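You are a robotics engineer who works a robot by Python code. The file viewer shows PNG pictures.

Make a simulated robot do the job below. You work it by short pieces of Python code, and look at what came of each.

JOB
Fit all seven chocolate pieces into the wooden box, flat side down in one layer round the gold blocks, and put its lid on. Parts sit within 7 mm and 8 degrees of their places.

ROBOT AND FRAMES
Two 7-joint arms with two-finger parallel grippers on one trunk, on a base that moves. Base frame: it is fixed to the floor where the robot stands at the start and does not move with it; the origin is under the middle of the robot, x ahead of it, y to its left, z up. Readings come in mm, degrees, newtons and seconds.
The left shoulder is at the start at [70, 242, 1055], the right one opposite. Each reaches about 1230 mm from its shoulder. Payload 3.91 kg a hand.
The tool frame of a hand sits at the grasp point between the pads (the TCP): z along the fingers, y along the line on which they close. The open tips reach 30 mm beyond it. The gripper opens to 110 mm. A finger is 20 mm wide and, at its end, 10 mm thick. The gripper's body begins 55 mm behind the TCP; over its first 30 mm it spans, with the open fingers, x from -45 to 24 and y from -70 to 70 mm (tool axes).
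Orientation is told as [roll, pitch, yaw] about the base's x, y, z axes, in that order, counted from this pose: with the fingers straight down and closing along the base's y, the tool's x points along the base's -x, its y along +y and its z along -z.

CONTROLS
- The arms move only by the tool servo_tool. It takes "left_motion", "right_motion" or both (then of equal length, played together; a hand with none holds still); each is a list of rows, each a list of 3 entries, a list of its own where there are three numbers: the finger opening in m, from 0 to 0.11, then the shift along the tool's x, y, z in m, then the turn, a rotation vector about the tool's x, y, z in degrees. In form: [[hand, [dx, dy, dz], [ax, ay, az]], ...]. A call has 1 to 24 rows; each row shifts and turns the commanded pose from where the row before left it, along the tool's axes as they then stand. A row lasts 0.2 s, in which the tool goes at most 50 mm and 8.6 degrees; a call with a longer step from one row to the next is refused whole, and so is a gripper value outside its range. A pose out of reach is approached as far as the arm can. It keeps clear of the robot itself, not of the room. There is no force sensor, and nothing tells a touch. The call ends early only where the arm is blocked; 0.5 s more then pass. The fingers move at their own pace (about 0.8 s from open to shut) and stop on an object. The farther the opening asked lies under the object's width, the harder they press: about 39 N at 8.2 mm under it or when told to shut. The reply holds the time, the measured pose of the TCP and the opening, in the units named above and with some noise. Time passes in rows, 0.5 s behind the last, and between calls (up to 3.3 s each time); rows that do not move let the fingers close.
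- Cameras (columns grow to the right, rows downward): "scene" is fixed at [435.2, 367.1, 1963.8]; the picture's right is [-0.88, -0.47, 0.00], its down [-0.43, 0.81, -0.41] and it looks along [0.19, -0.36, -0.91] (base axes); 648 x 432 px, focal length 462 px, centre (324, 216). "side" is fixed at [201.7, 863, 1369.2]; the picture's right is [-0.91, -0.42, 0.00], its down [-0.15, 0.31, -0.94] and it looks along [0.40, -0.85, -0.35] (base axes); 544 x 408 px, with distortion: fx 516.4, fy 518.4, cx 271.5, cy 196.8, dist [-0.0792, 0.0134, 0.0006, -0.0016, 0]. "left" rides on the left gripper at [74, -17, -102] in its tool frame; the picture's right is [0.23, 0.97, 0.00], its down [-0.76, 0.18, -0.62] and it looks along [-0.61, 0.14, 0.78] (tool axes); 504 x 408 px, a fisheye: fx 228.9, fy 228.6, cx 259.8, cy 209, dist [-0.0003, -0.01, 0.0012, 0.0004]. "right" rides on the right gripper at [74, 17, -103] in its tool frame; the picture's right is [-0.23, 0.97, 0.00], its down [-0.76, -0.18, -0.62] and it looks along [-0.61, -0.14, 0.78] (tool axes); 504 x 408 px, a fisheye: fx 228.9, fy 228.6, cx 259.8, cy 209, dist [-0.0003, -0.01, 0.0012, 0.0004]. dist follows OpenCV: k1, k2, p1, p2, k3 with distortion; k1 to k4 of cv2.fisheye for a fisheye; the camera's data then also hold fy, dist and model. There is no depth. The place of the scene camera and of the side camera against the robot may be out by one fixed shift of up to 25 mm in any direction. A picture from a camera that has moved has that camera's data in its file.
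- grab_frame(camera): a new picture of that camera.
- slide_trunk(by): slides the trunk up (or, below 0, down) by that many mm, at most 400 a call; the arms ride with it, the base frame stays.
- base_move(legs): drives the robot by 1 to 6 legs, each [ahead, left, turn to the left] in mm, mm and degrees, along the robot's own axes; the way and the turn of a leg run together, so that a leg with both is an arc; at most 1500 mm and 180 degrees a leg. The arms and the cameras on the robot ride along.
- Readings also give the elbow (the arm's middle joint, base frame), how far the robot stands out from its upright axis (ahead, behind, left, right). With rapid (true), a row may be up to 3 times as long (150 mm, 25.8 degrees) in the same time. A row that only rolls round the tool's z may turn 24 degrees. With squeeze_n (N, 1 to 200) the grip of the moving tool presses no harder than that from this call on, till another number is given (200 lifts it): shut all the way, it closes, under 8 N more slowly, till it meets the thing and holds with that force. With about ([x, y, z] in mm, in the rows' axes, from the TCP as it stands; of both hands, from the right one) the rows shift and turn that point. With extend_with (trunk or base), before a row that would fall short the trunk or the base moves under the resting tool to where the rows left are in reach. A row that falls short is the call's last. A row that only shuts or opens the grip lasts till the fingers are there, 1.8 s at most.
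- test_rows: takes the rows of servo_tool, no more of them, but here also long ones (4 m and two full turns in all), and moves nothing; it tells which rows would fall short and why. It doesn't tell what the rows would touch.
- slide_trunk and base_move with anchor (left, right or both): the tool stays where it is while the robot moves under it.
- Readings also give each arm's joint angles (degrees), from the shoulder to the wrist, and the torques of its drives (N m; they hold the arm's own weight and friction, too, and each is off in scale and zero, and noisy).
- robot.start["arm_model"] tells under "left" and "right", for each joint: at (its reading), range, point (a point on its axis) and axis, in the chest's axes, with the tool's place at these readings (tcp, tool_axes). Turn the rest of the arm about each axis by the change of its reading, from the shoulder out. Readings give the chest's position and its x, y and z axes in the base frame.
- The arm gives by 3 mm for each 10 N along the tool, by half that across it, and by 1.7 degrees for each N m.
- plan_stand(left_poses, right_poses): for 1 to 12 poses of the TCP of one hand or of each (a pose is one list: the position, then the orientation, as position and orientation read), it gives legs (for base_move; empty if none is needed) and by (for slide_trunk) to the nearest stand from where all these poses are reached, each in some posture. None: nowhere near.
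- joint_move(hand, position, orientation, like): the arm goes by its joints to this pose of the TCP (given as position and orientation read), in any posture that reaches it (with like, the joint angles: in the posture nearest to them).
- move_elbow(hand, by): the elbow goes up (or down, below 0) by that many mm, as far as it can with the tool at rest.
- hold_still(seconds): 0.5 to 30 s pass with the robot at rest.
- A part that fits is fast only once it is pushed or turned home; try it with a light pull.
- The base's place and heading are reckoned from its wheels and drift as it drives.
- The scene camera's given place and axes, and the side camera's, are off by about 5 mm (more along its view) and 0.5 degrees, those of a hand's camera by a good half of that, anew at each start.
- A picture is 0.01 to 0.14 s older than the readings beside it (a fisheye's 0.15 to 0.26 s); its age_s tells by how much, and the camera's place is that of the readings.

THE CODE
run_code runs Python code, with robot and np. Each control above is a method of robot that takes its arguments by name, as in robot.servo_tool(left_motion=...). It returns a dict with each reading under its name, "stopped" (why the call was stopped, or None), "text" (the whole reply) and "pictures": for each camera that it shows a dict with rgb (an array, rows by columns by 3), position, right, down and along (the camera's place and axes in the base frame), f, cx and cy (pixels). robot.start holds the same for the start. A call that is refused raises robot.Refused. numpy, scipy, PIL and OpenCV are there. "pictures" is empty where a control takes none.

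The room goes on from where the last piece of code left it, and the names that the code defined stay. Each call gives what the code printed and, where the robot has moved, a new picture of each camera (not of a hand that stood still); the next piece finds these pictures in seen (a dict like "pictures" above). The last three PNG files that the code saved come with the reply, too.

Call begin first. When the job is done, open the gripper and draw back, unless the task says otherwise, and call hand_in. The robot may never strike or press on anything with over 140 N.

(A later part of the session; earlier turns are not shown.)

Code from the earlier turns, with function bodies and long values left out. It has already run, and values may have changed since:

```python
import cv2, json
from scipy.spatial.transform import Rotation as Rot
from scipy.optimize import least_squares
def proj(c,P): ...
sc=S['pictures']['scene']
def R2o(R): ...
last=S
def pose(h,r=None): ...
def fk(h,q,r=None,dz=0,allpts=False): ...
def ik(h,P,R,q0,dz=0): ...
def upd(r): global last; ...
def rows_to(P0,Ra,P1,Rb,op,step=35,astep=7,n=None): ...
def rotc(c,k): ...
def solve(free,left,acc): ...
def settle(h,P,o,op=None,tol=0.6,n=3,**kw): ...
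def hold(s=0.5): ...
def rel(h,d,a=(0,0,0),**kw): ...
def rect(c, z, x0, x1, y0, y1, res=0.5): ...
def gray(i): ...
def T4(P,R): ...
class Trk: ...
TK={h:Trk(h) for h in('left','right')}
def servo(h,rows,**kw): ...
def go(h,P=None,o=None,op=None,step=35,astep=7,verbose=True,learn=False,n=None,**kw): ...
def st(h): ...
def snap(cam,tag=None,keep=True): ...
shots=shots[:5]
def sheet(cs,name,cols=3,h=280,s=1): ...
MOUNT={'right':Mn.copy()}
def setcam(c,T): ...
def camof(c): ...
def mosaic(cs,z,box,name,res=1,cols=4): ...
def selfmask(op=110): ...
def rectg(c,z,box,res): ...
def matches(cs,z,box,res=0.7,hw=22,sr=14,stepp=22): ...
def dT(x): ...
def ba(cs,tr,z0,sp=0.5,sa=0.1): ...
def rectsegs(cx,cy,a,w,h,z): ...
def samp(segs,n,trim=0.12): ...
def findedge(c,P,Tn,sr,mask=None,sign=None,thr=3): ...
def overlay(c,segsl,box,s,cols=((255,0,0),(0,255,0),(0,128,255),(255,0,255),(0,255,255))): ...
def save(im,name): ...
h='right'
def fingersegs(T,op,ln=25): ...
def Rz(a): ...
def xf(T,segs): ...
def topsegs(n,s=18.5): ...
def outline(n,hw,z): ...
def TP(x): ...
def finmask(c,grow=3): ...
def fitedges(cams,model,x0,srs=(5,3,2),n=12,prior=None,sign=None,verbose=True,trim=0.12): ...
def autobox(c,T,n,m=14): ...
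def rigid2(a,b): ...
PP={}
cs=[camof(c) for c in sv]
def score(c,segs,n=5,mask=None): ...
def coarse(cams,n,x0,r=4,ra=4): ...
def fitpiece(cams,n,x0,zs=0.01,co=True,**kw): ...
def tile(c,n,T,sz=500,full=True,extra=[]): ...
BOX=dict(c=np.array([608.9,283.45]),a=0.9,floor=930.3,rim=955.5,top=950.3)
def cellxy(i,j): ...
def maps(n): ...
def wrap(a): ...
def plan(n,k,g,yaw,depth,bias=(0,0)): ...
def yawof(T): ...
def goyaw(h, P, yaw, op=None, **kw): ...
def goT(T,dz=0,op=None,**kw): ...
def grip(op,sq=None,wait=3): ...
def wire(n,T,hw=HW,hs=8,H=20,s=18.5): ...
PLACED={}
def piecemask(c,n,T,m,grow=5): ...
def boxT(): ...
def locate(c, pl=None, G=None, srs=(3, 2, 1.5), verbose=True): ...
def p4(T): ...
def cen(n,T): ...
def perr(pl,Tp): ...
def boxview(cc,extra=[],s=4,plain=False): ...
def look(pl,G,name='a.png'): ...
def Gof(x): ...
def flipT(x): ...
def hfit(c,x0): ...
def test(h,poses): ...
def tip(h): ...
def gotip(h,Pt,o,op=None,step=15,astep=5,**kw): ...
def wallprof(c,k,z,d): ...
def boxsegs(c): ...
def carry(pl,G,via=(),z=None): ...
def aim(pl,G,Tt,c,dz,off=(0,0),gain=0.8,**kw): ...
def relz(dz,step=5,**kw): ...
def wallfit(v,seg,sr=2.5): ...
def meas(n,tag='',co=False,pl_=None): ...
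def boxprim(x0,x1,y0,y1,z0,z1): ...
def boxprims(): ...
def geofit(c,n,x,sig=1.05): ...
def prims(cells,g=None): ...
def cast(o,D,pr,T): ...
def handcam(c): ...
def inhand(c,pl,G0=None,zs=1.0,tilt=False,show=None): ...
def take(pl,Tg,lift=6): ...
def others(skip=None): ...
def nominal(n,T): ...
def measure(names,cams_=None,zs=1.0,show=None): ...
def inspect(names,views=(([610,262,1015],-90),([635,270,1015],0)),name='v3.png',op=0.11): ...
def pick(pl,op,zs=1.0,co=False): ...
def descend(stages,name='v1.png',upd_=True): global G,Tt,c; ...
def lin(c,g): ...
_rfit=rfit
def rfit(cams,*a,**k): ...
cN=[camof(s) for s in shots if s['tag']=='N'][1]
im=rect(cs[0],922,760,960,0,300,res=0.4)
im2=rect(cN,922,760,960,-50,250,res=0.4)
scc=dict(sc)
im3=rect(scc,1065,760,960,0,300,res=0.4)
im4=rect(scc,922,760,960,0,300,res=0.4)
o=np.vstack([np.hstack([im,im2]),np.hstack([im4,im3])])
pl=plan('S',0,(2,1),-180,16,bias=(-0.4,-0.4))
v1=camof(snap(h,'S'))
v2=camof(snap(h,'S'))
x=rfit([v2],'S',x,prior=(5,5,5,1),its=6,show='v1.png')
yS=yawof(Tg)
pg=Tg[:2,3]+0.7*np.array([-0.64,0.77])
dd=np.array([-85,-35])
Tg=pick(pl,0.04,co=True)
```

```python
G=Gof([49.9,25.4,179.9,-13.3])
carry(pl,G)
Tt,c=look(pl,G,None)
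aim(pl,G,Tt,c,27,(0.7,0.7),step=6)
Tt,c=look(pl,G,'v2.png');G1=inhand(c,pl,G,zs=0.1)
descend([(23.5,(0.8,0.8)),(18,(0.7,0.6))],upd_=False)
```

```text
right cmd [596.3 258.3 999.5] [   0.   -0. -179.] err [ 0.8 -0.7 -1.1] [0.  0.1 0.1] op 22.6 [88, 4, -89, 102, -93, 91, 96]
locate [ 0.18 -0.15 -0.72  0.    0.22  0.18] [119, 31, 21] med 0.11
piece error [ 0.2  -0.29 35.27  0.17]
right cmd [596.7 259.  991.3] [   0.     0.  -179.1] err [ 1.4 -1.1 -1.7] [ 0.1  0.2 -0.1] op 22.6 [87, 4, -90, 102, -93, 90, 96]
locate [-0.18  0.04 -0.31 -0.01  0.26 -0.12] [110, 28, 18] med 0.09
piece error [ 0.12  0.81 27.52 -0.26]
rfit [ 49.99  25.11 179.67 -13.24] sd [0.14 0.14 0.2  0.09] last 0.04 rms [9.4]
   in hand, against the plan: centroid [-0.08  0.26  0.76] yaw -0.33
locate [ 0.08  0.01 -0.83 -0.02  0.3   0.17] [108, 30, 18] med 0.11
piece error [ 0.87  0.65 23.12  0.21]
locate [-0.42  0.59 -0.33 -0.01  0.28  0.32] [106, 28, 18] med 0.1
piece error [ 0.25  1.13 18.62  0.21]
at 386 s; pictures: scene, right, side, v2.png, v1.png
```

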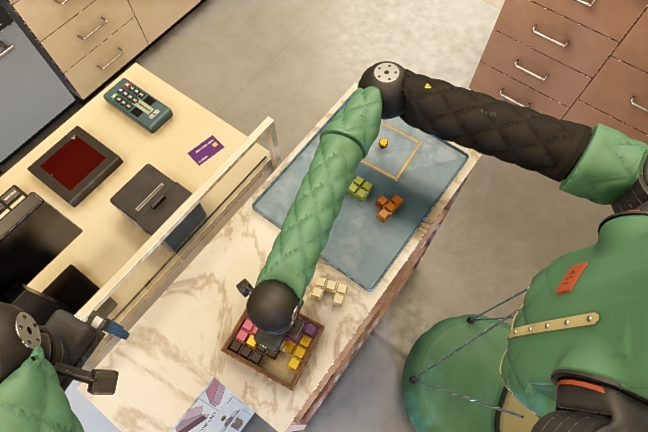

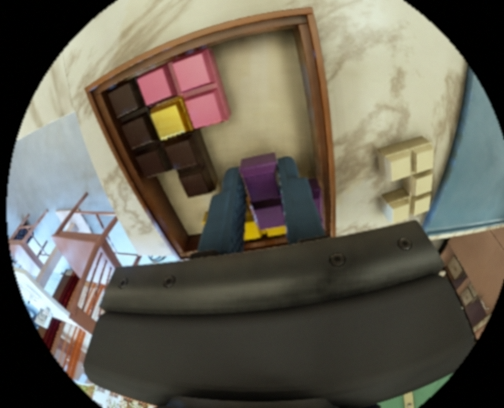

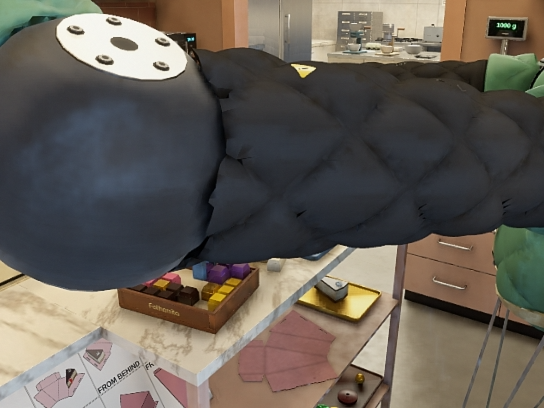

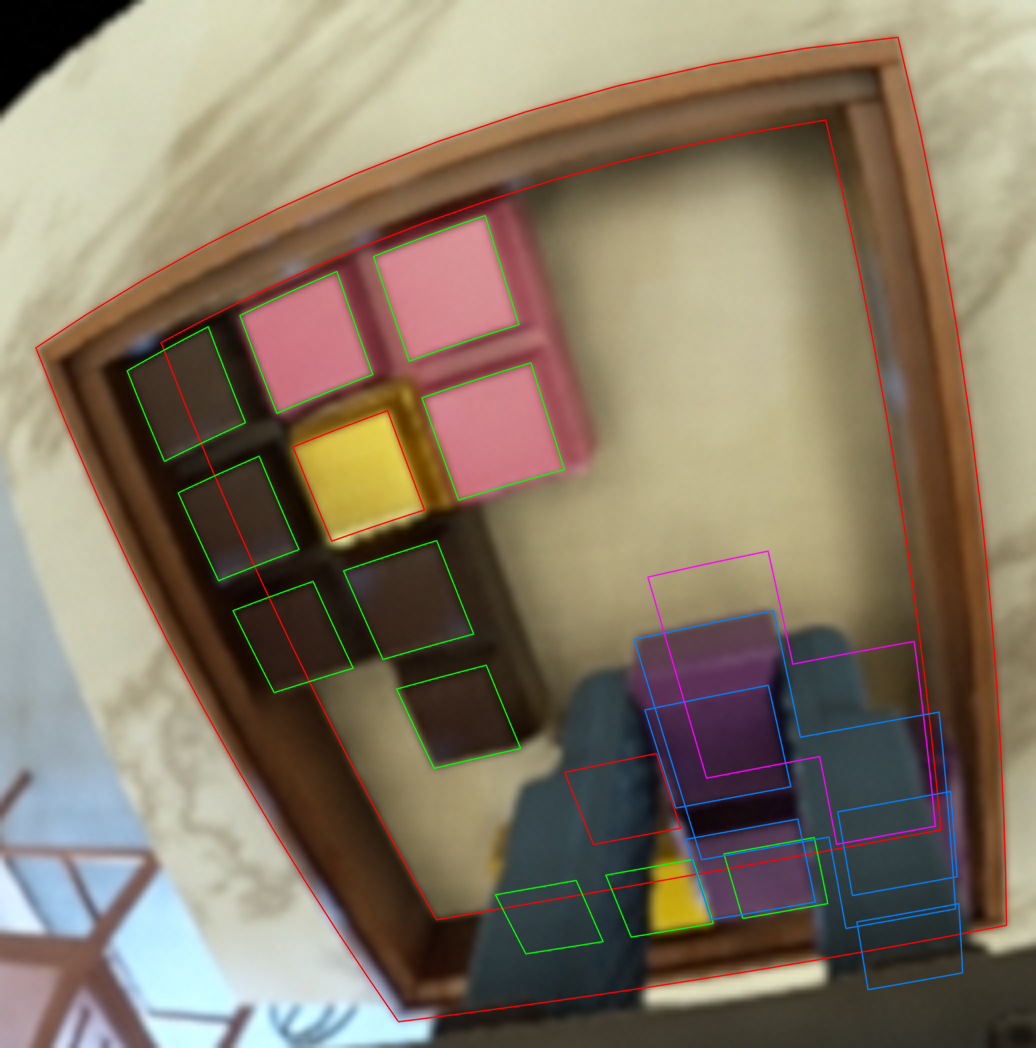

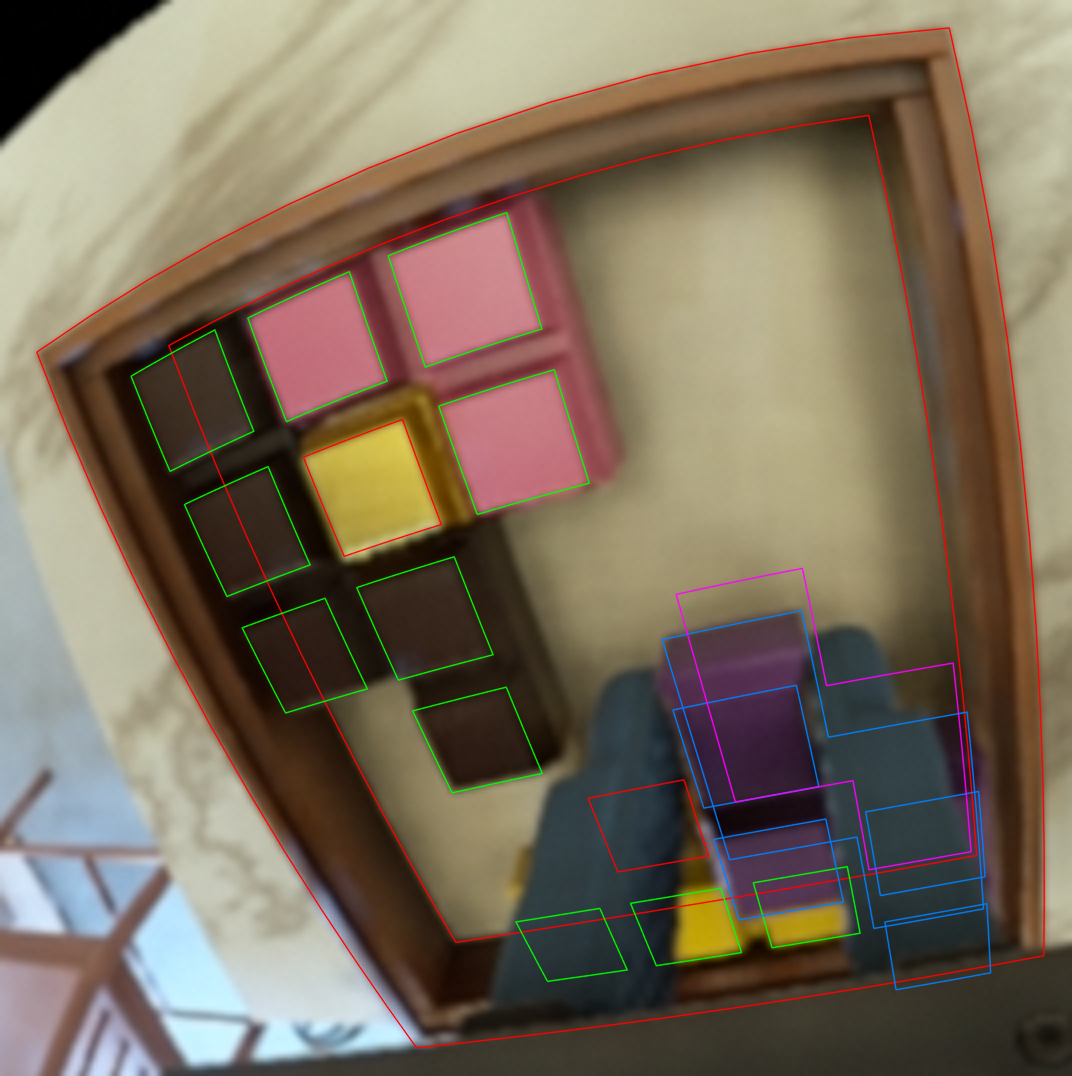

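```python
if descend([(13,(0.1,0)),(8,(0,0)),(3,(0,0)),(0.4,(0,0))],upd_=False):
    G1=inhand(c,pl,G,zs=0.1)
    grip(0.032);PLACED['S']=pl['Tt'].copy()
    relz(18,step=3);relz(28,step=8)
    cc=inspect('SI',views=(([570,265,1015],-180),([590,245,1015],-90)))
```

```text
locate [ 0.21  0.16 -0.05 -0.01  0.36 -0.02] [105, 27, 18] med 0.1
piece error [ 0.63  0.05 13.44 -0.27]
locate [ 0.07 -0.28 -0.43  0.    0.33 -0.21] [103, 26, 18] med 0.1
piece error [-0.05 -0.34  7.76 -0.27]
locate [-0.22  0.03 -0.02 -0.02  0.35  0.07] [99, 28, 18] med 0.12
piece error [-0.3   0.09  3.57  0.2 ]
locate [-0.18  0.68  0.22 -0.02  0.37  0.21] [98, 26, 17] med 0.11
piece error [-0.07  0.61  0.8   0.19]
rfit [ 50.12  24.99 179.17 -13.24] sd [0.15 0.23 0.23 0.09] last 0.04 rms [12.8]
   in hand, against the plan: centroid [-0.05  0.36  0.76] yaw -0.83
right cmd [596.4 258.4 982. ] [   0.    0. -179.] err [-0.9  0.3 -0.2] [ 0.2 -0.2  0.1] op 31.6 [87, 4, -90, 102, -94, 90, 96]
right cmd [ 596.4  258.4 1010. ] [   0.    0. -179.] err [ 1.1 -1.3 -1.3] [ 0.2 -0.1  0.1] op 31.6 [88, 5, -89, 102, -92, 91, 96]
locate [-0.72  0.46  0.25 -0.12  0.04  0.16] [127, 35, 48] med 0.13
locate [-0.62 -0.16  0.18 -0.15  0.04 -0.09] [129, 23, 48] med 0.18
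S off nominal (x,y,z,yaw) [-0.55 -0.16  0.61  0.2 ]
I off nominal (x,y,z,yaw) [-0.76 -0.6   0.66 -0.24]
at 400 s; pictures: scene, right, side, v1.png, v3.png
```

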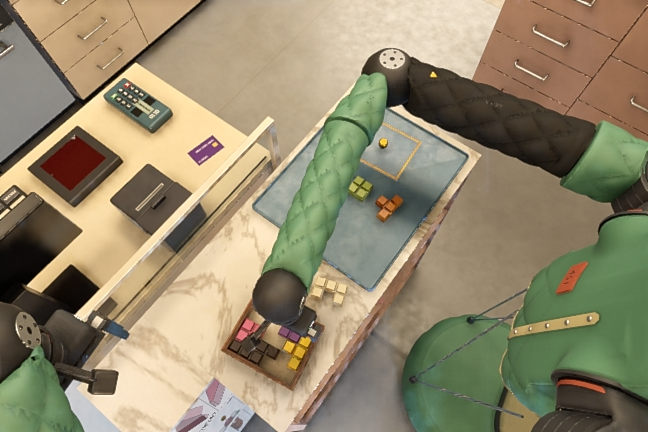

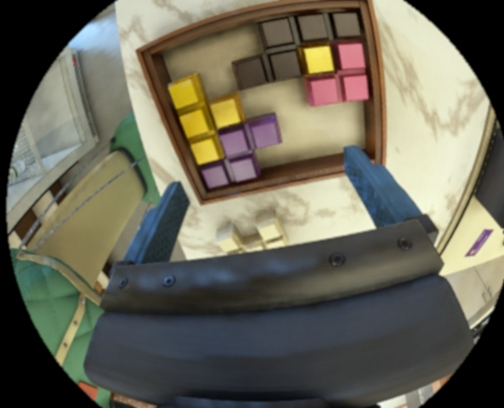

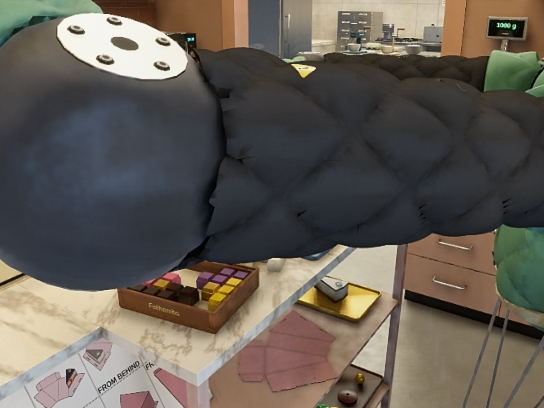

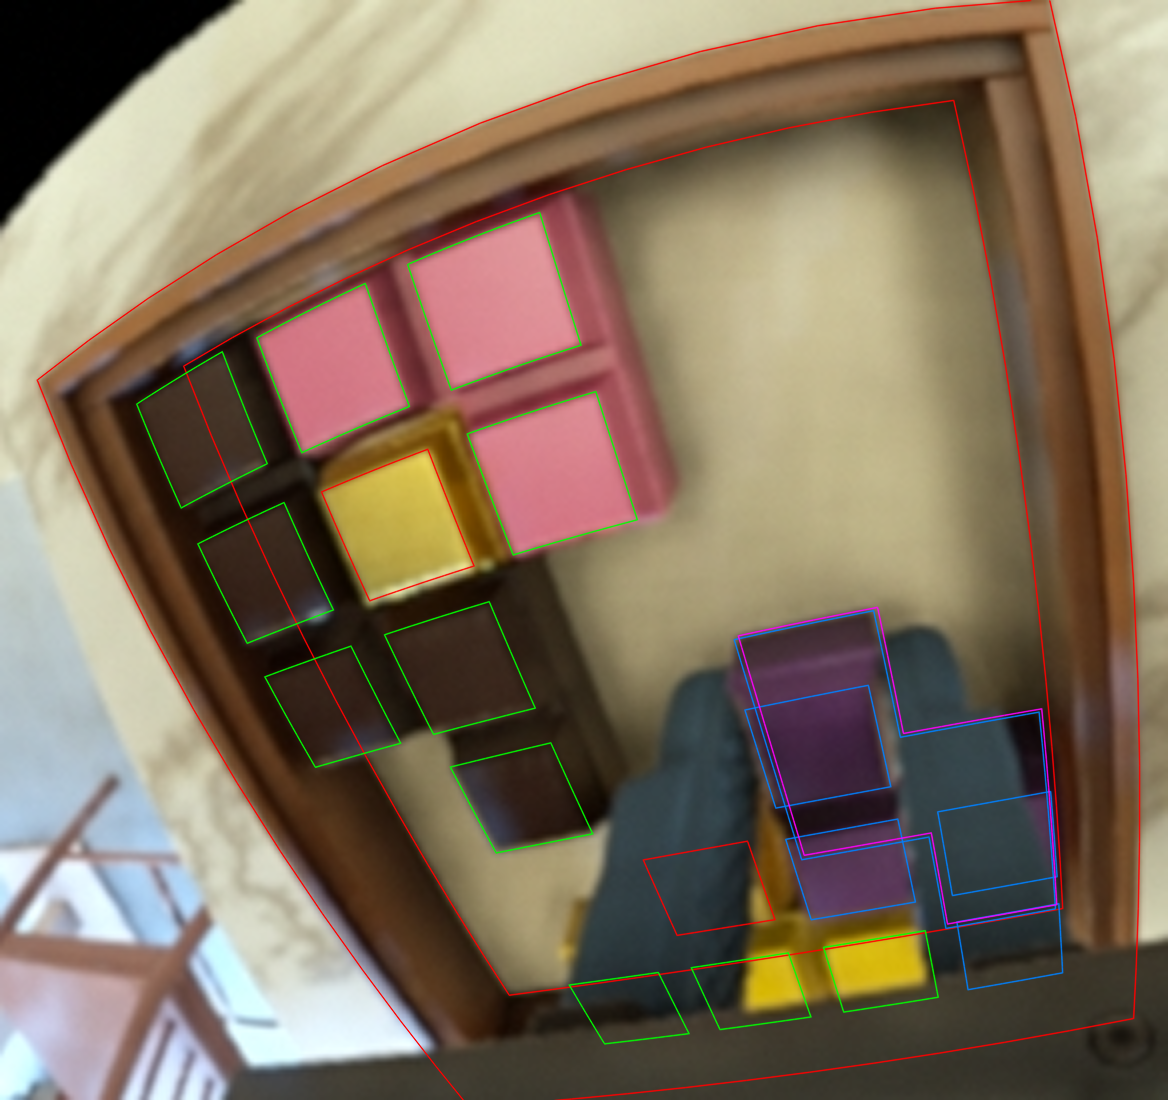

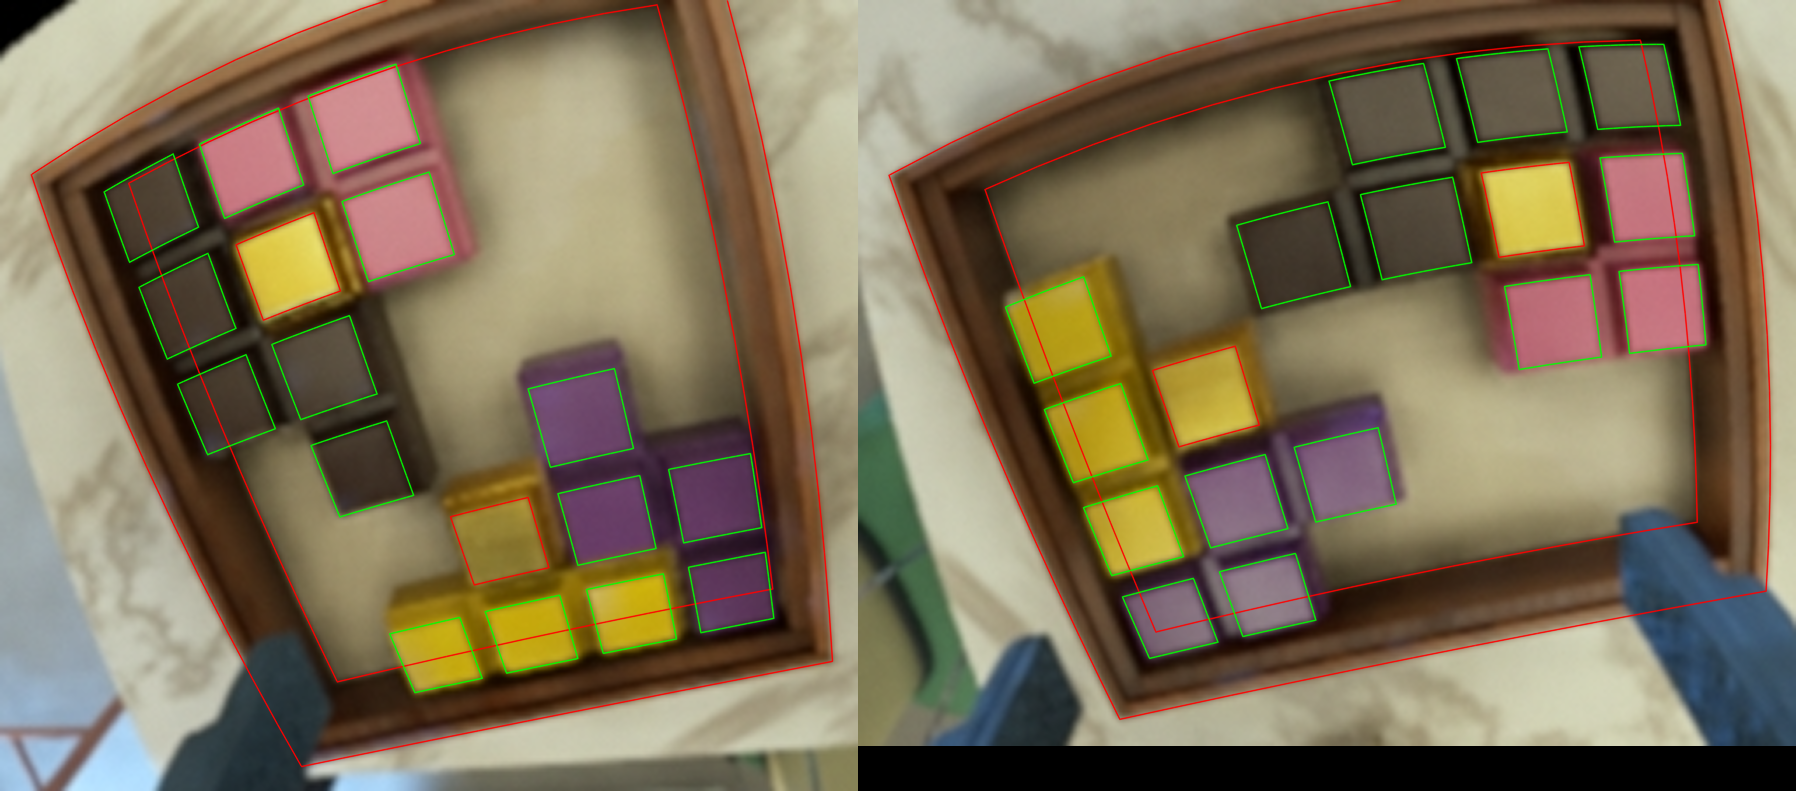

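```python
PP['O']=np.array([620.6,-144,81.6,946.5])
for k in range(4):
    p_=plan('O',k,(4.5,0.06),-90,14,bias=(-13,-0.1));y_=yawof(TP(PP['O'])@p_['G']);print(k,y_)
    if abs(y_+8.5)<10: pl=p_
goyaw(h,[620,60,1030],-40,op=0.066,learn=True)
Tg=pick(pl,0.066,co=True)
G,G2=take(pl,Tg)
```

```text
0 -8.399999999999977
1 -98.39999999999998
2 -188.39999999999998
3 81.60000000000002
right cmd [ 620.1   60.  1030. ] [ -0.   0. -40.] err [-0.8  0.2  0.1] [-0.1 -0.   0.2] op 66.2 [89, 26, -87, 116, -90, 92, -50]
right cmd [ 621.2 -131.5 1007.5] [-0.  -0.  -8.4] err [ 0.   0.2 -0.1] [-0.2 -0.2 -0.1] op 66.2 [88, 47, -88, 125, -92, 91, -94]
rfit [ 620.72 -144.     81.86  946.56] sd [0.04 0.03 0.07 0.09] last 0.0 rms [3.1]
right cmd [ 621.1 -131.4  981.7] [-0.  -0.  -8.1] err [ 0.1  1.5 -0.1] [-0.1 -0.1  0.1] op 66.2 [86, 47, -89, 124, -94, 90, -94]
rfit [ 620.62 -144.73   81.66  946.51] sd [0.05 0.03 0.07 0.09] last 0.03 rms [2.8]
right cmd [ 620.9 -132.1  962.5] [ 0.   0.  -8.3] err [-0.9 -0.8  0.6] [-0.2  0.  -0.2] op 66.2 [85, 47, -90, 124, -95, 89, -94]
rfit [  1.78 -11.72  90.19 -16.12] sd [0.06 0.04 0.07 0.11] last 0.02 rms [3.1]
   in hand, against the plan: centroid [ 0.24  0.74 -0.12] yaw 0.19
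right cmd [ 620.9 -132.1  962.5] [ 0.   0.  -8.3] err [-0.7 -0.7  0.5] [-0.2 -0.1 -0.2] op 47.8 [85, 47, -90, 124, -96, 89, -94]
right cmd [ 620.9 -132.1  968.5] [ 0.   0.  -8.3] err [-0.1 -1.3  0.8] [-0.1 -0.3 -0.2] op 47.8 [86, 47, -90, 124, -95, 89, -94]
rfit [  0.97 -12.03  89.97 -15.82] sd [0.08 0.05 0.09 0.14] last 0.04 rms [2.7]
   in hand, against the plan: centroid [-0.53  0.48  0.18] yaw -0.03
rfit [  0.97 -12.03  90.08 -15.83   0.24  -0.54] sd [0.08 0.05 0.1  0.15 0.18 0.18] last 0.06 rms [2.8]
   in hand, against the plan: centroid [-0.55  0.45  0.17] yaw 0.08
opening 47.8
at 412 s; pictures: scene, right, side, v1.png, v2.png
```

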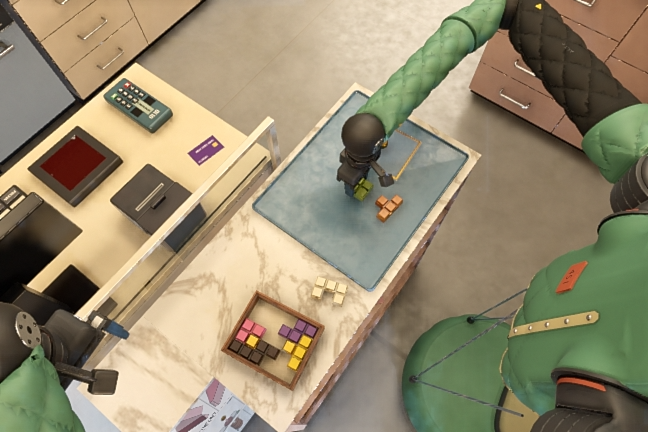

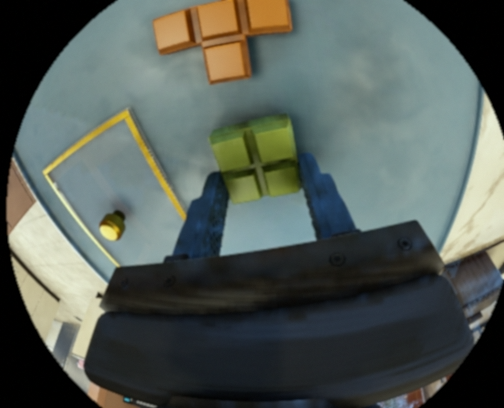

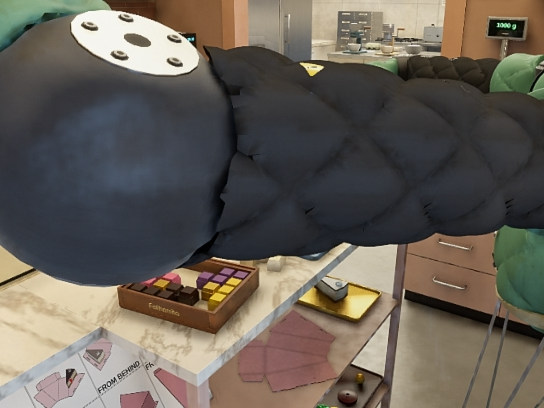

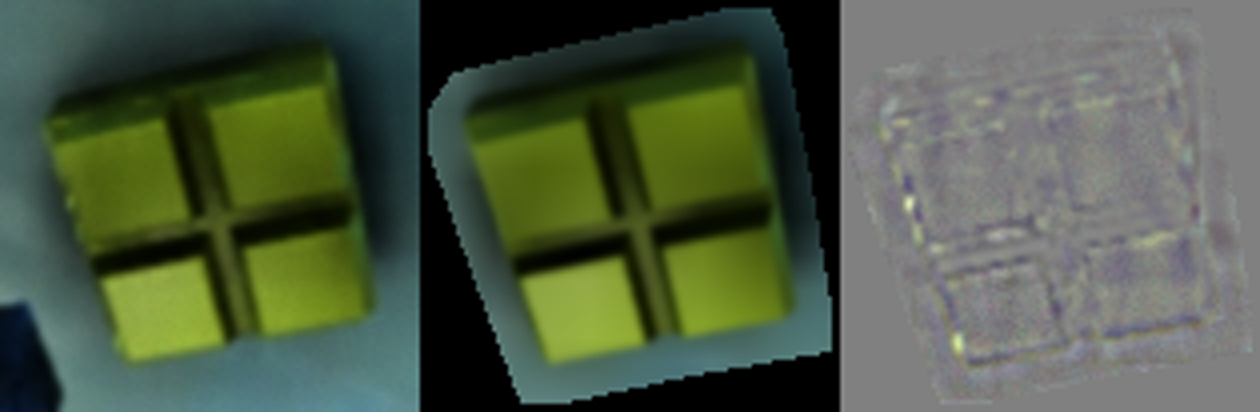

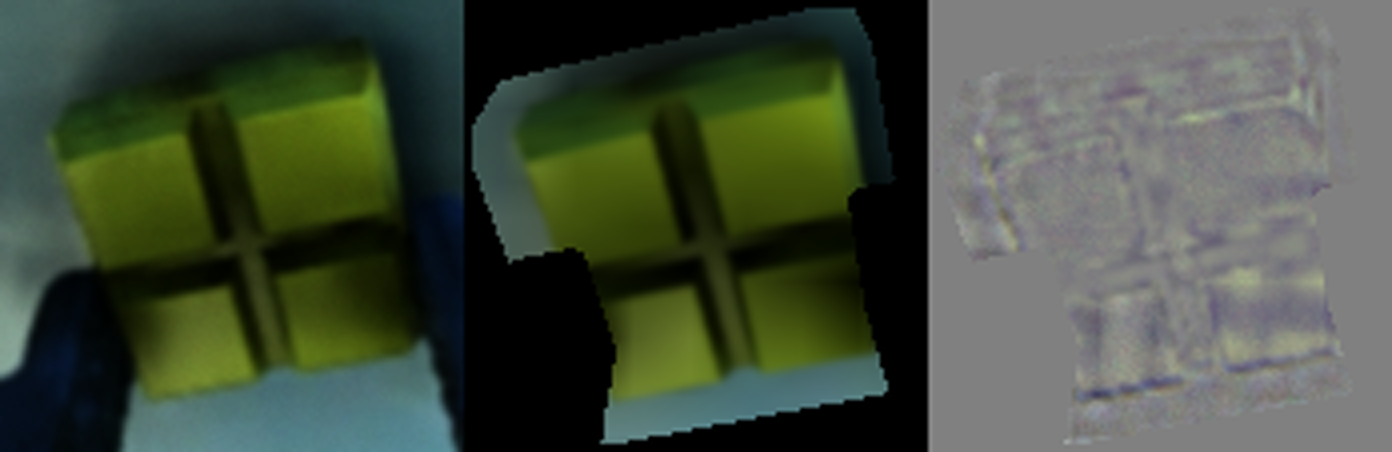

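```python
carry(pl,G,via=[(640,60)])
Tt,c=look(pl,G,None)
aim(pl,G,Tt,c,27,(0,0.7),step=6)
Tt,c=look(pl,G,'v2.png');G1=inhand(c,pl,G,zs=0.2)
ok=descend([(23.5,(0,0.8)),(18,(0,0.6)),(13,(0,0.1)),(8,(0,0)),(3,(0,0))],upd_=False);G1=inhand(c,pl,G,zs=0.2)
```

```text
right cmd [ 633.1  -10.  1002.1] [  0.   -0.  -35.2] err [ 0.4  0.1 -0.5] [ 0.2 -0.2  0.1] op 47.8 [87, 33, -88, 118, -92, 91, -60]
right cmd [ 640.    60.  1002.1] [  0.   -0.  -50.7] err [-1.7  0.6 -0.7] [ 0.1 -0.3  0.1] op 47.8 [88, 26, -89, 114, -92, 91, -41]
right cmd [ 641.8  112.4 1002. ] [  0.    0.  -62.2] err [ 0.2  0.5 -1.1] [0.2 0.1 0.1] op 47.8 [88, 20, -88, 110, -92, 91, -28]
right cmd [ 646.1  235.  1002.2] [ -0.    0.  -89.1] err [ 0.4 -0.6  0. ] [-0.2 -0.  -0. ] op 47.8 [88, 7, -88, 99, -93, 92, 1]
locate [-1.22 -0.25 -0.71 -0.05  0.06 -0.06] [107, 18, 44] med 0.18
piece error [-1.29 -0.36 35.33 -0.05]
right cmd [647.2 235.8 993.8] [  0.   0. -89.] err [-0.7  1.5  0.7] [-0.2 -0.  -0.1] op 47.8 [87, 7, -89, 98, -93, 91, 1]
locate [-1.19  0.23  0.12 -0.05  0.07 -0.13] [106, 19, 42] med 0.17
piece error [-0.23  0.96 27.82 -0.08]
rfit [  0.97 -12.23  90.2  -15.46] sd [0.07 0.04 0.08 0.1 ] last 0.02 rms [5.2]
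   in hand, against the plan: centroid [-0.57  0.23  0.54] yaw 0.2
locate [-1.23  0.1  -0.1  -0.06  0.06 -0.16] [104, 17, 38] med 0.16
piece error [-0.11  0.7  23.27 -0.06]
locate [-0.27  0.23 -0.04 -0.05  0.05 -0.2 ] [102, 14, 42] med 0.19
piece error [ 0.92  0.75 18.05 -0.05]
locate [-1.07  0.54 -0.21 -0.23 -0.06 -0.28] [113, 16, 40] med 0.21
piece error [-0.49  0.54 12.78 -0.09]
locate [-1.13  0.29  0.13 -0.12 -0.06 -0.31] [107, 16, 42] med 0.24
piece error [-0.19 -0.1   8.32 -0.06]
locate [-1.11  0.07 -0.19 -0.1  -0.04 -0.39] [103, 18, 42] med 0.23
piece error [-0.01 -0.27  2.66 -0.1 ]
rfit [  1.17 -12.25  90.12 -15.93] sd [0.07 0.04 0.09 0.1 ] last 0.03 rms [5.5]
   in hand, against the plan: centroid [-0.36  0.23  0.07] yaw 0.12
at 429 s; pictures: scene, right, side, v2.png, v1.png
```

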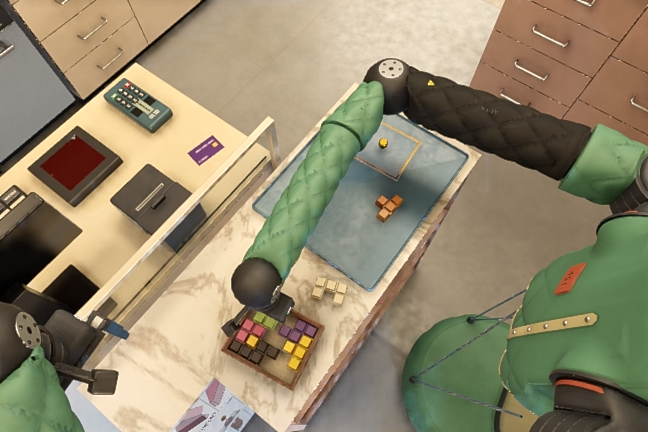

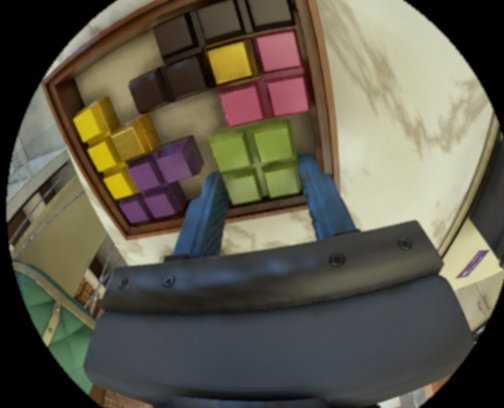

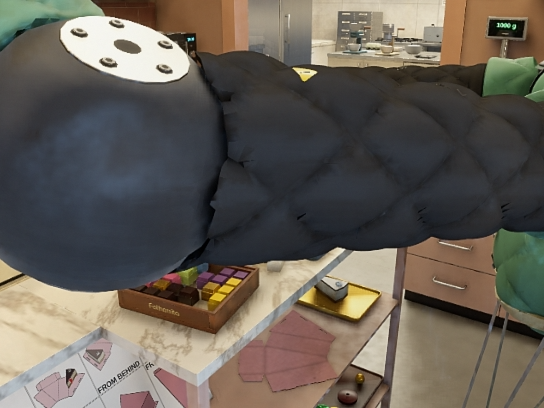

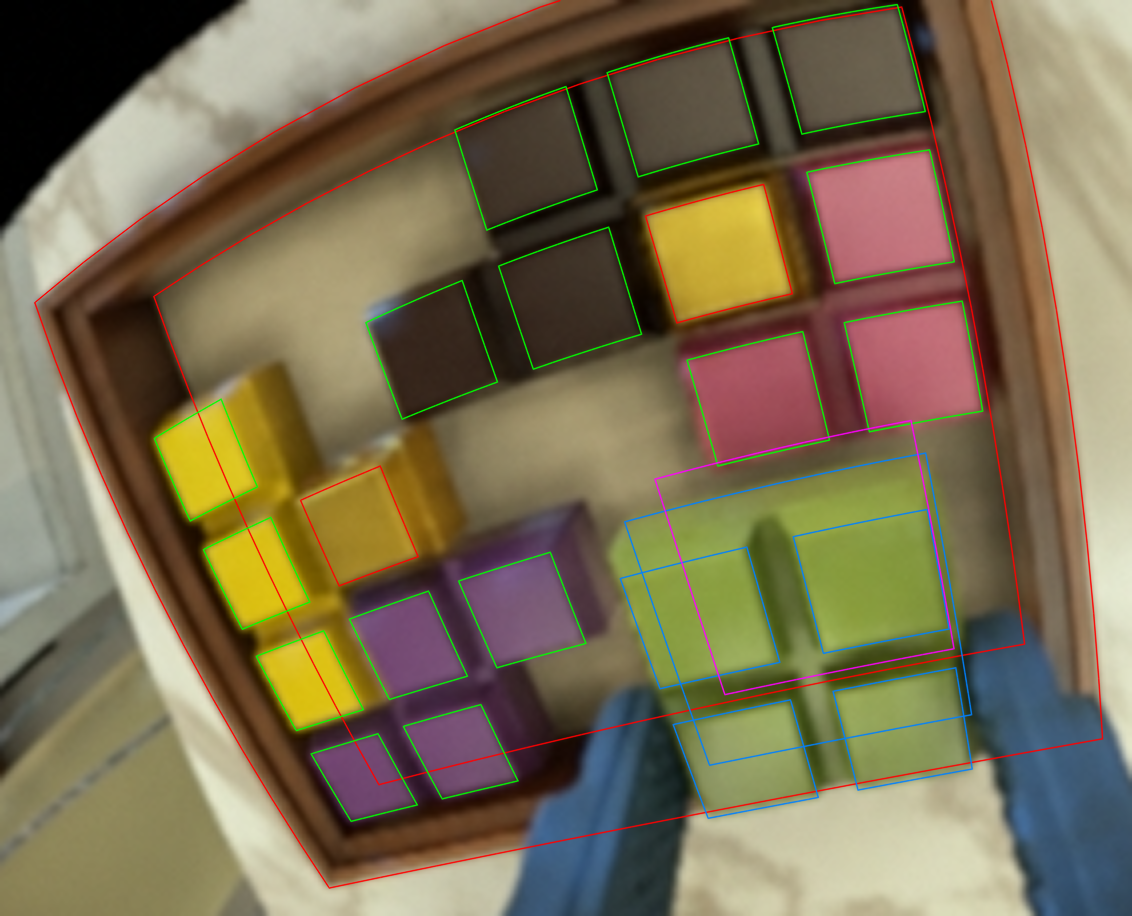

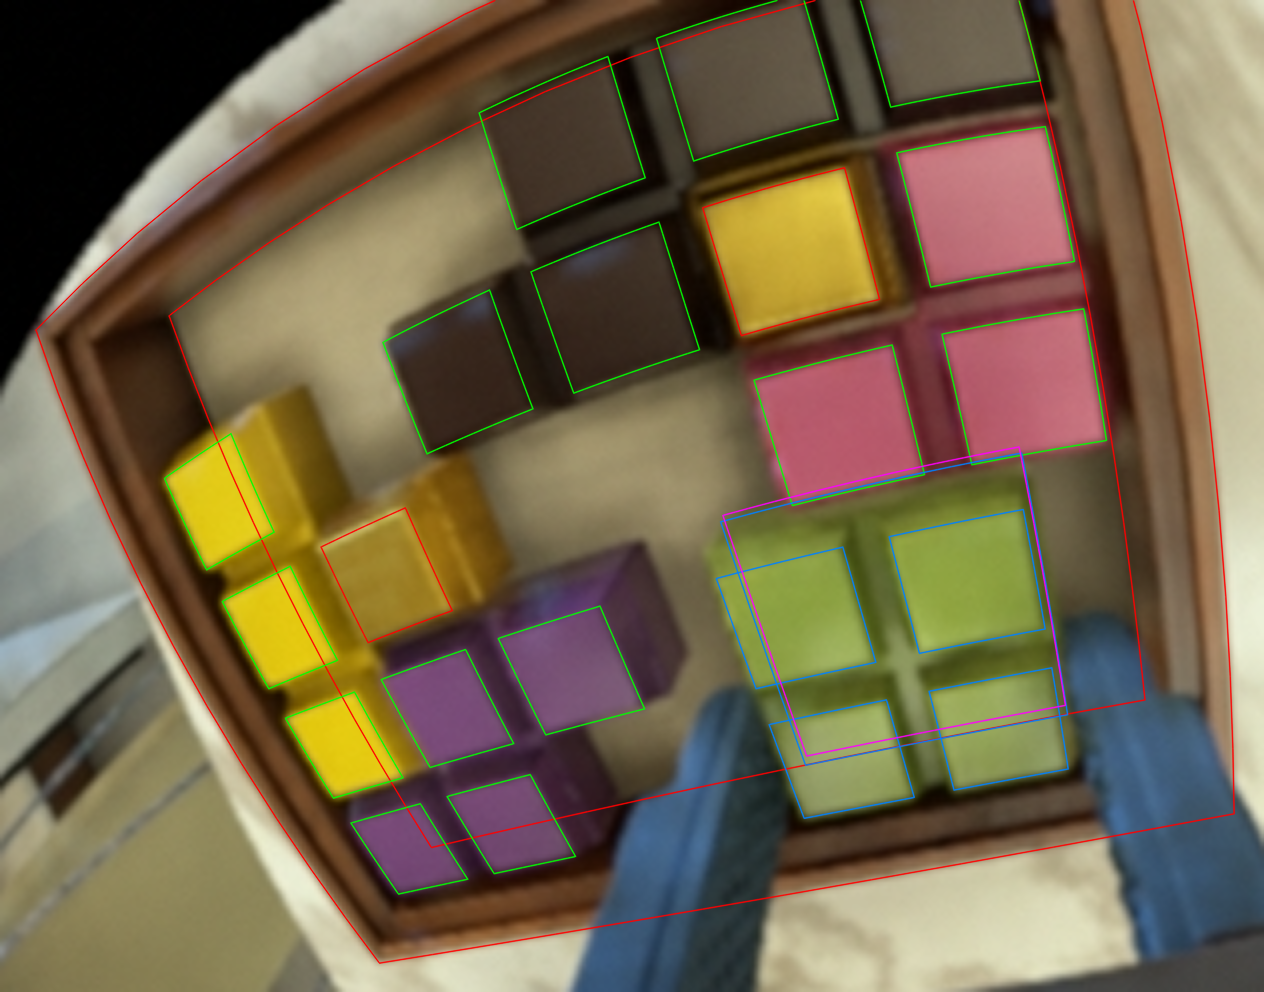

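```python
descend([(0.3,(0,0))],upd_=False)
grip(0.0525);PLACED['O']=pl['Tt'].copy()
relz(27,step=3)
grip(0.09,None,3)
def here():
    hold();c=snap(h,'m');T_,v=locate(c,verbose=False);return T_,c,v
def toolto(Pw,yaw,T_,c,step=3,gain=1.0):
    Tc0=TK[h].T0@c['C'];d=np.array(Pw)-T_[:3,3];d[:2]*=gain
    goyaw(h,Tc0[:3,3]+d,yawof(Tc0)+0.7*((yaw-yawof(T_)+180)%360-180),step=step,verbose=False)
    T_,c,v=here();print('tool err',T_[:3,3]-Pw,round(yawof(T_)-yaw,2));return T_,c,v
T_,c,v=here();measure('O',[v],zs=0.3)
ex=Rz(BOX['a'])[:,0];ey=Rz(BOX['a'])[:,1]
oc=cen('O',PLACED['O']);Pp=oc+ex*(45-26.8)+ey*(-11.3);Pp[2]=BOX['top']-12.5+30
T_,c,v=toolto(Pp+[0,0,22],-89.1,T_,c,step=6)
T_,c,v=toolto(Pp+[0,0,11],-89.1,T_,c,gain=0.7)
T_,c,v=toolto(Pp,-89.1,T_,c,gain=0.7)
measure('O',[v],zs=0.3);save(boxview(v,[fingersegs(T_,90,10)]),'v1.png')
```

```text
locate [-0.81  0.51  0.45 -0.14 -0.06 -0.39] [100, 15, 43] med 0.24
piece error [ 0.3   0.33  0.92 -0.03]
right cmd [647.3 235.  993.6] [  0.    0.  -88.7] err [ 0.1  0.9 -0.7] [-0.2 -0.   0.1] op 52.1 [87, 7, -89, 98, -93, 91, 0]
O off nominal (x,y,z,yaw) [-10.93  -0.14   0.59   0.82]
tool err [-4.96  0.54 -0.98] -0.49
tool err [ 2.39 -0.13  0.61] -0.09
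tool err [ 0.69 -0.51 -0.16] 0.07
O off nominal (x,y,z,yaw) [-10.87   0.01   0.98   0.96]
at 440 s; pictures: scene, right, side, v1.png
```

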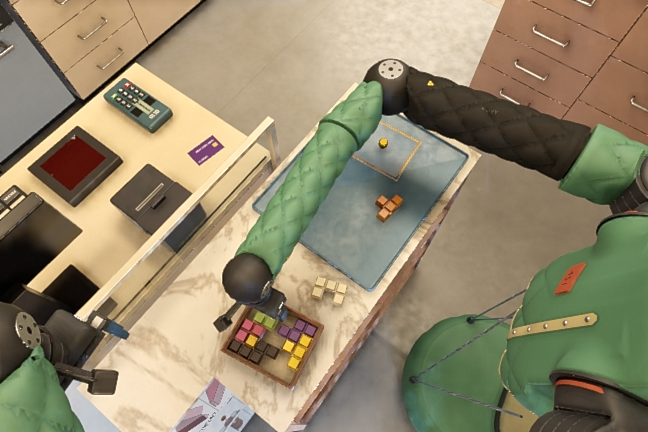

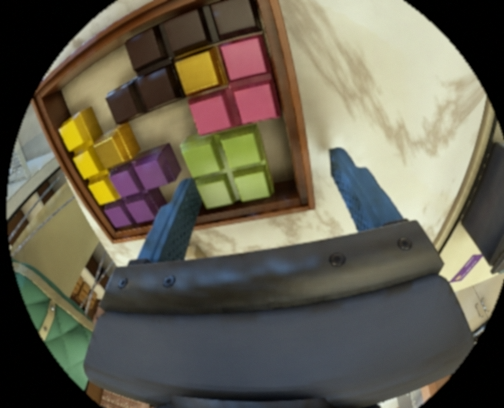

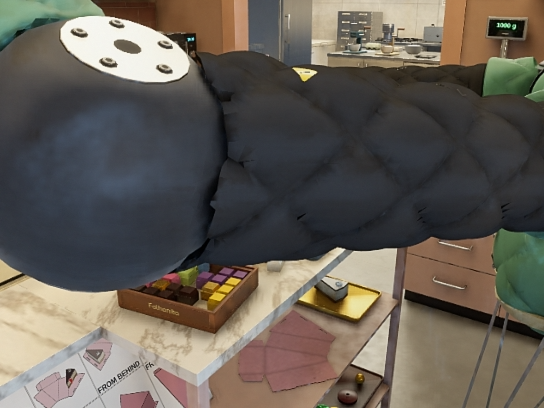

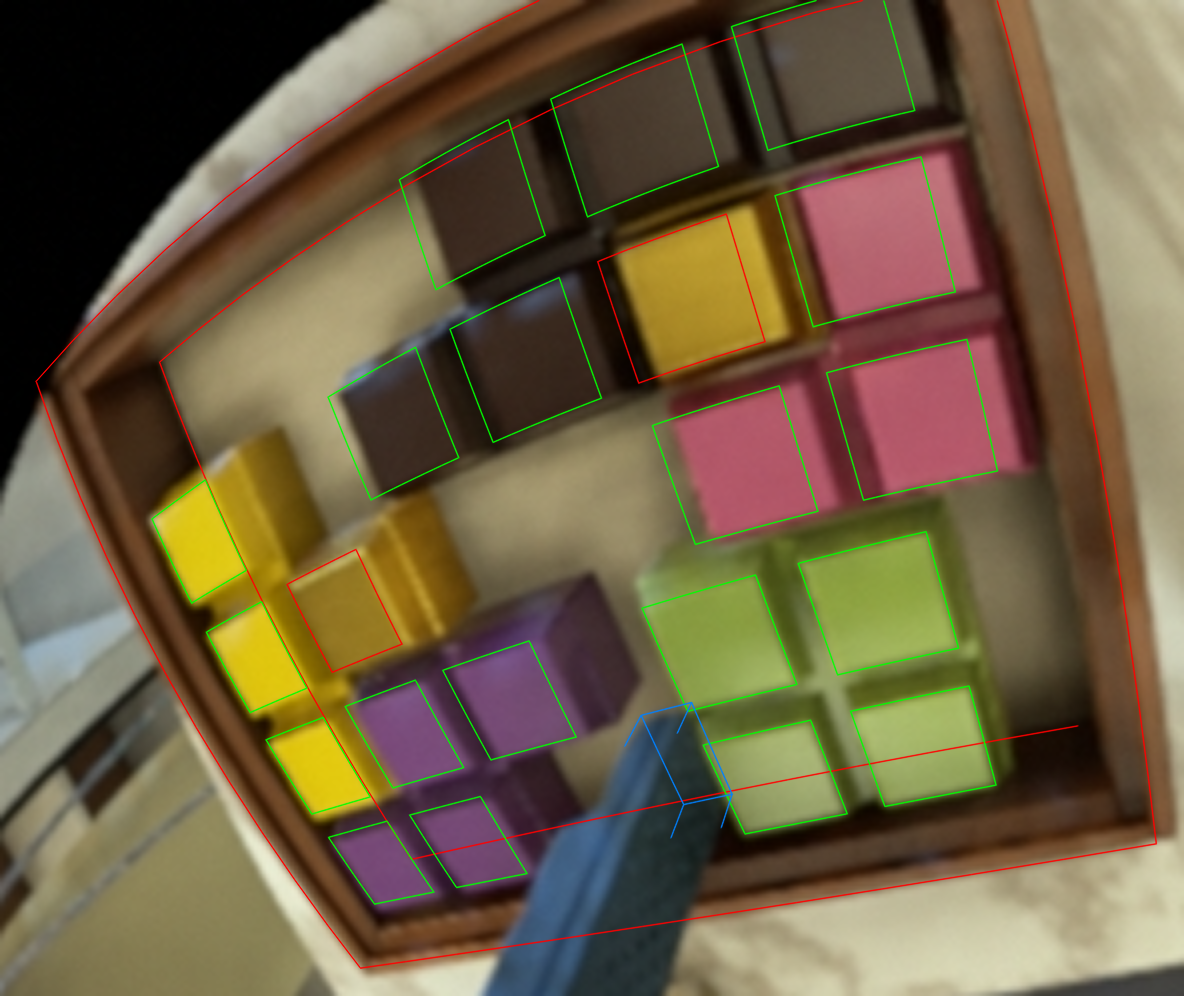

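```python
def locate(c,pl=None,G=None,srs=(2.5,1.75,1.5),verbose=True,skip=(),rng=3):
    Tc=c['Tcmd']
    def tool(x): return T4(Tc[:3,3]+x[:3],Rot.from_rotvec(x[3:],degrees=True).as_matrix()@Tc[:3,:3])
    cam=lambda x:setcam(c,tool(x)@MOUNT[h])
    def masks(x):
        cc=cam(x);m=finmask(cc,5)
        if pl: piecemask(cc,pl['n'],tool(x)@np.linalg.inv(G),m)
        return cc,m
    tops=sum([xf(T,topsegs(n,18.3)) for n,T in PLACED.items() if n not in skip and not(pl and pl['n']==n)],[])
    x=np.zeros(6);cc,m=masks(x);g=boxsegs(cc)[2];c['g']=np.log(c['rgb'].astype(np.float32).mean(2)+15)
    sg=tops+g;best=-1e9
    for dx in np.arange(-rng,rng+.1,1):
        for dy in np.arange(-rng,rng+.1,1):
            y=np.array([dx,dy,0,0,0,0.]);s=score(cam(y),sg,3,m)
            if s>best: best=s;x=y
    for sr in srs:
        cc,m=masks(x);m2=m.copy()
        for n,T in PLACED.items(): piecemask(cc,n,T,m2,9)
        r,f,g=boxsegs(cc);PT=[];E=[]
        for segs,nn,mm,tr_ in((r,30,m,0.04),(f,20,m2,0.08),(g,6,m,0.2),(tops,3,m,0.25)):
            if not segs: continue
            P,Tn=samp(segs,nn,tr_);e=findedge(cc,P,Tn,sr if nn>6 else min(sr,1.75),mm,None,6);PT.append(P[e[2]]);E.append((e[0][e[2]],e[1][e[2]]))
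        P=np.vstack(PT);U=np.vstack([e[0] for e in E]);N_=np.vstack([e[1] for e in E])
        res=least_squares(lambda x:np.r_[((proj(cam(x),P)-U)*N_).sum(1),0.8*x/[3,3,1.0,0.15,0.15,0.5]],x,loss='soft_l1',f_scale=0.4);x=res.x
    if verbose: print('locate',x.round(2),[len(p) for p in PT],'med',np.median(np.abs(res.fun)).round(2))
    return tool(x),cam(x)
ms=[s for s in shots if s['tag'] in('m','boxO')][-6:]
for s in ms:
    T_,v=locate(s,skip='O',rng=6);print('   cmd',s['Tcmd'][:3,3],'read',s['tcp'],s['op'])
measure('O',[v],zs=0.3)
save(boxview(v,[fingersegs(T_,90,10)]),'v1.png')
```

```text
locate [-1.04  0.03 -0.25 -0.07 -0.04 -0.32] [76, 12, 42, 170] med 0.26
   cmd [647.26 234.79 968.99] read [646.2 234.  968.3] 47.8
locate [-0.79  0.4   0.32 -0.07 -0.03 -0.37] [75, 13, 43, 167] med 0.27
   cmd [647.29 234.96 966.61] read [646.5 234.3 968.3] 47.8
locate [-2.24  0.12  0.37 -0.15  0.08 -0.23] [88, 20, 47, 159] med 0.29
   cmd [647.29 234.96 993.61] read [646.  235.4 994.5] 90.2
locate [-2.17  0.41 -0.74 -0.01 -0.16 -0.6 ] [97, 10, 39, 168] med 0.3
   cmd [664.51 235.62 989.15] read [664.4 235.8 989.3] 90.2
locate [-2.51  0.3   0.11  0.06  0.05 -0.59] [91, 10, 46, 175] med 0.32
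   cmd [667.98 235.24 979.13] read [668.2 235.8 980.7] 90.2
locate [-2.55 -0.18 -0.17  0.02  0.03 -0.65] [75, 10, 45, 173] med 0.35
   cmd [666.31 235.33 967.52] read [666.6 235.8 967.8] 90.2
O off nominal (x,y,z,yaw) [-12.37   0.44   0.92   0.27]
at 440 s; pictures: v1.png
```

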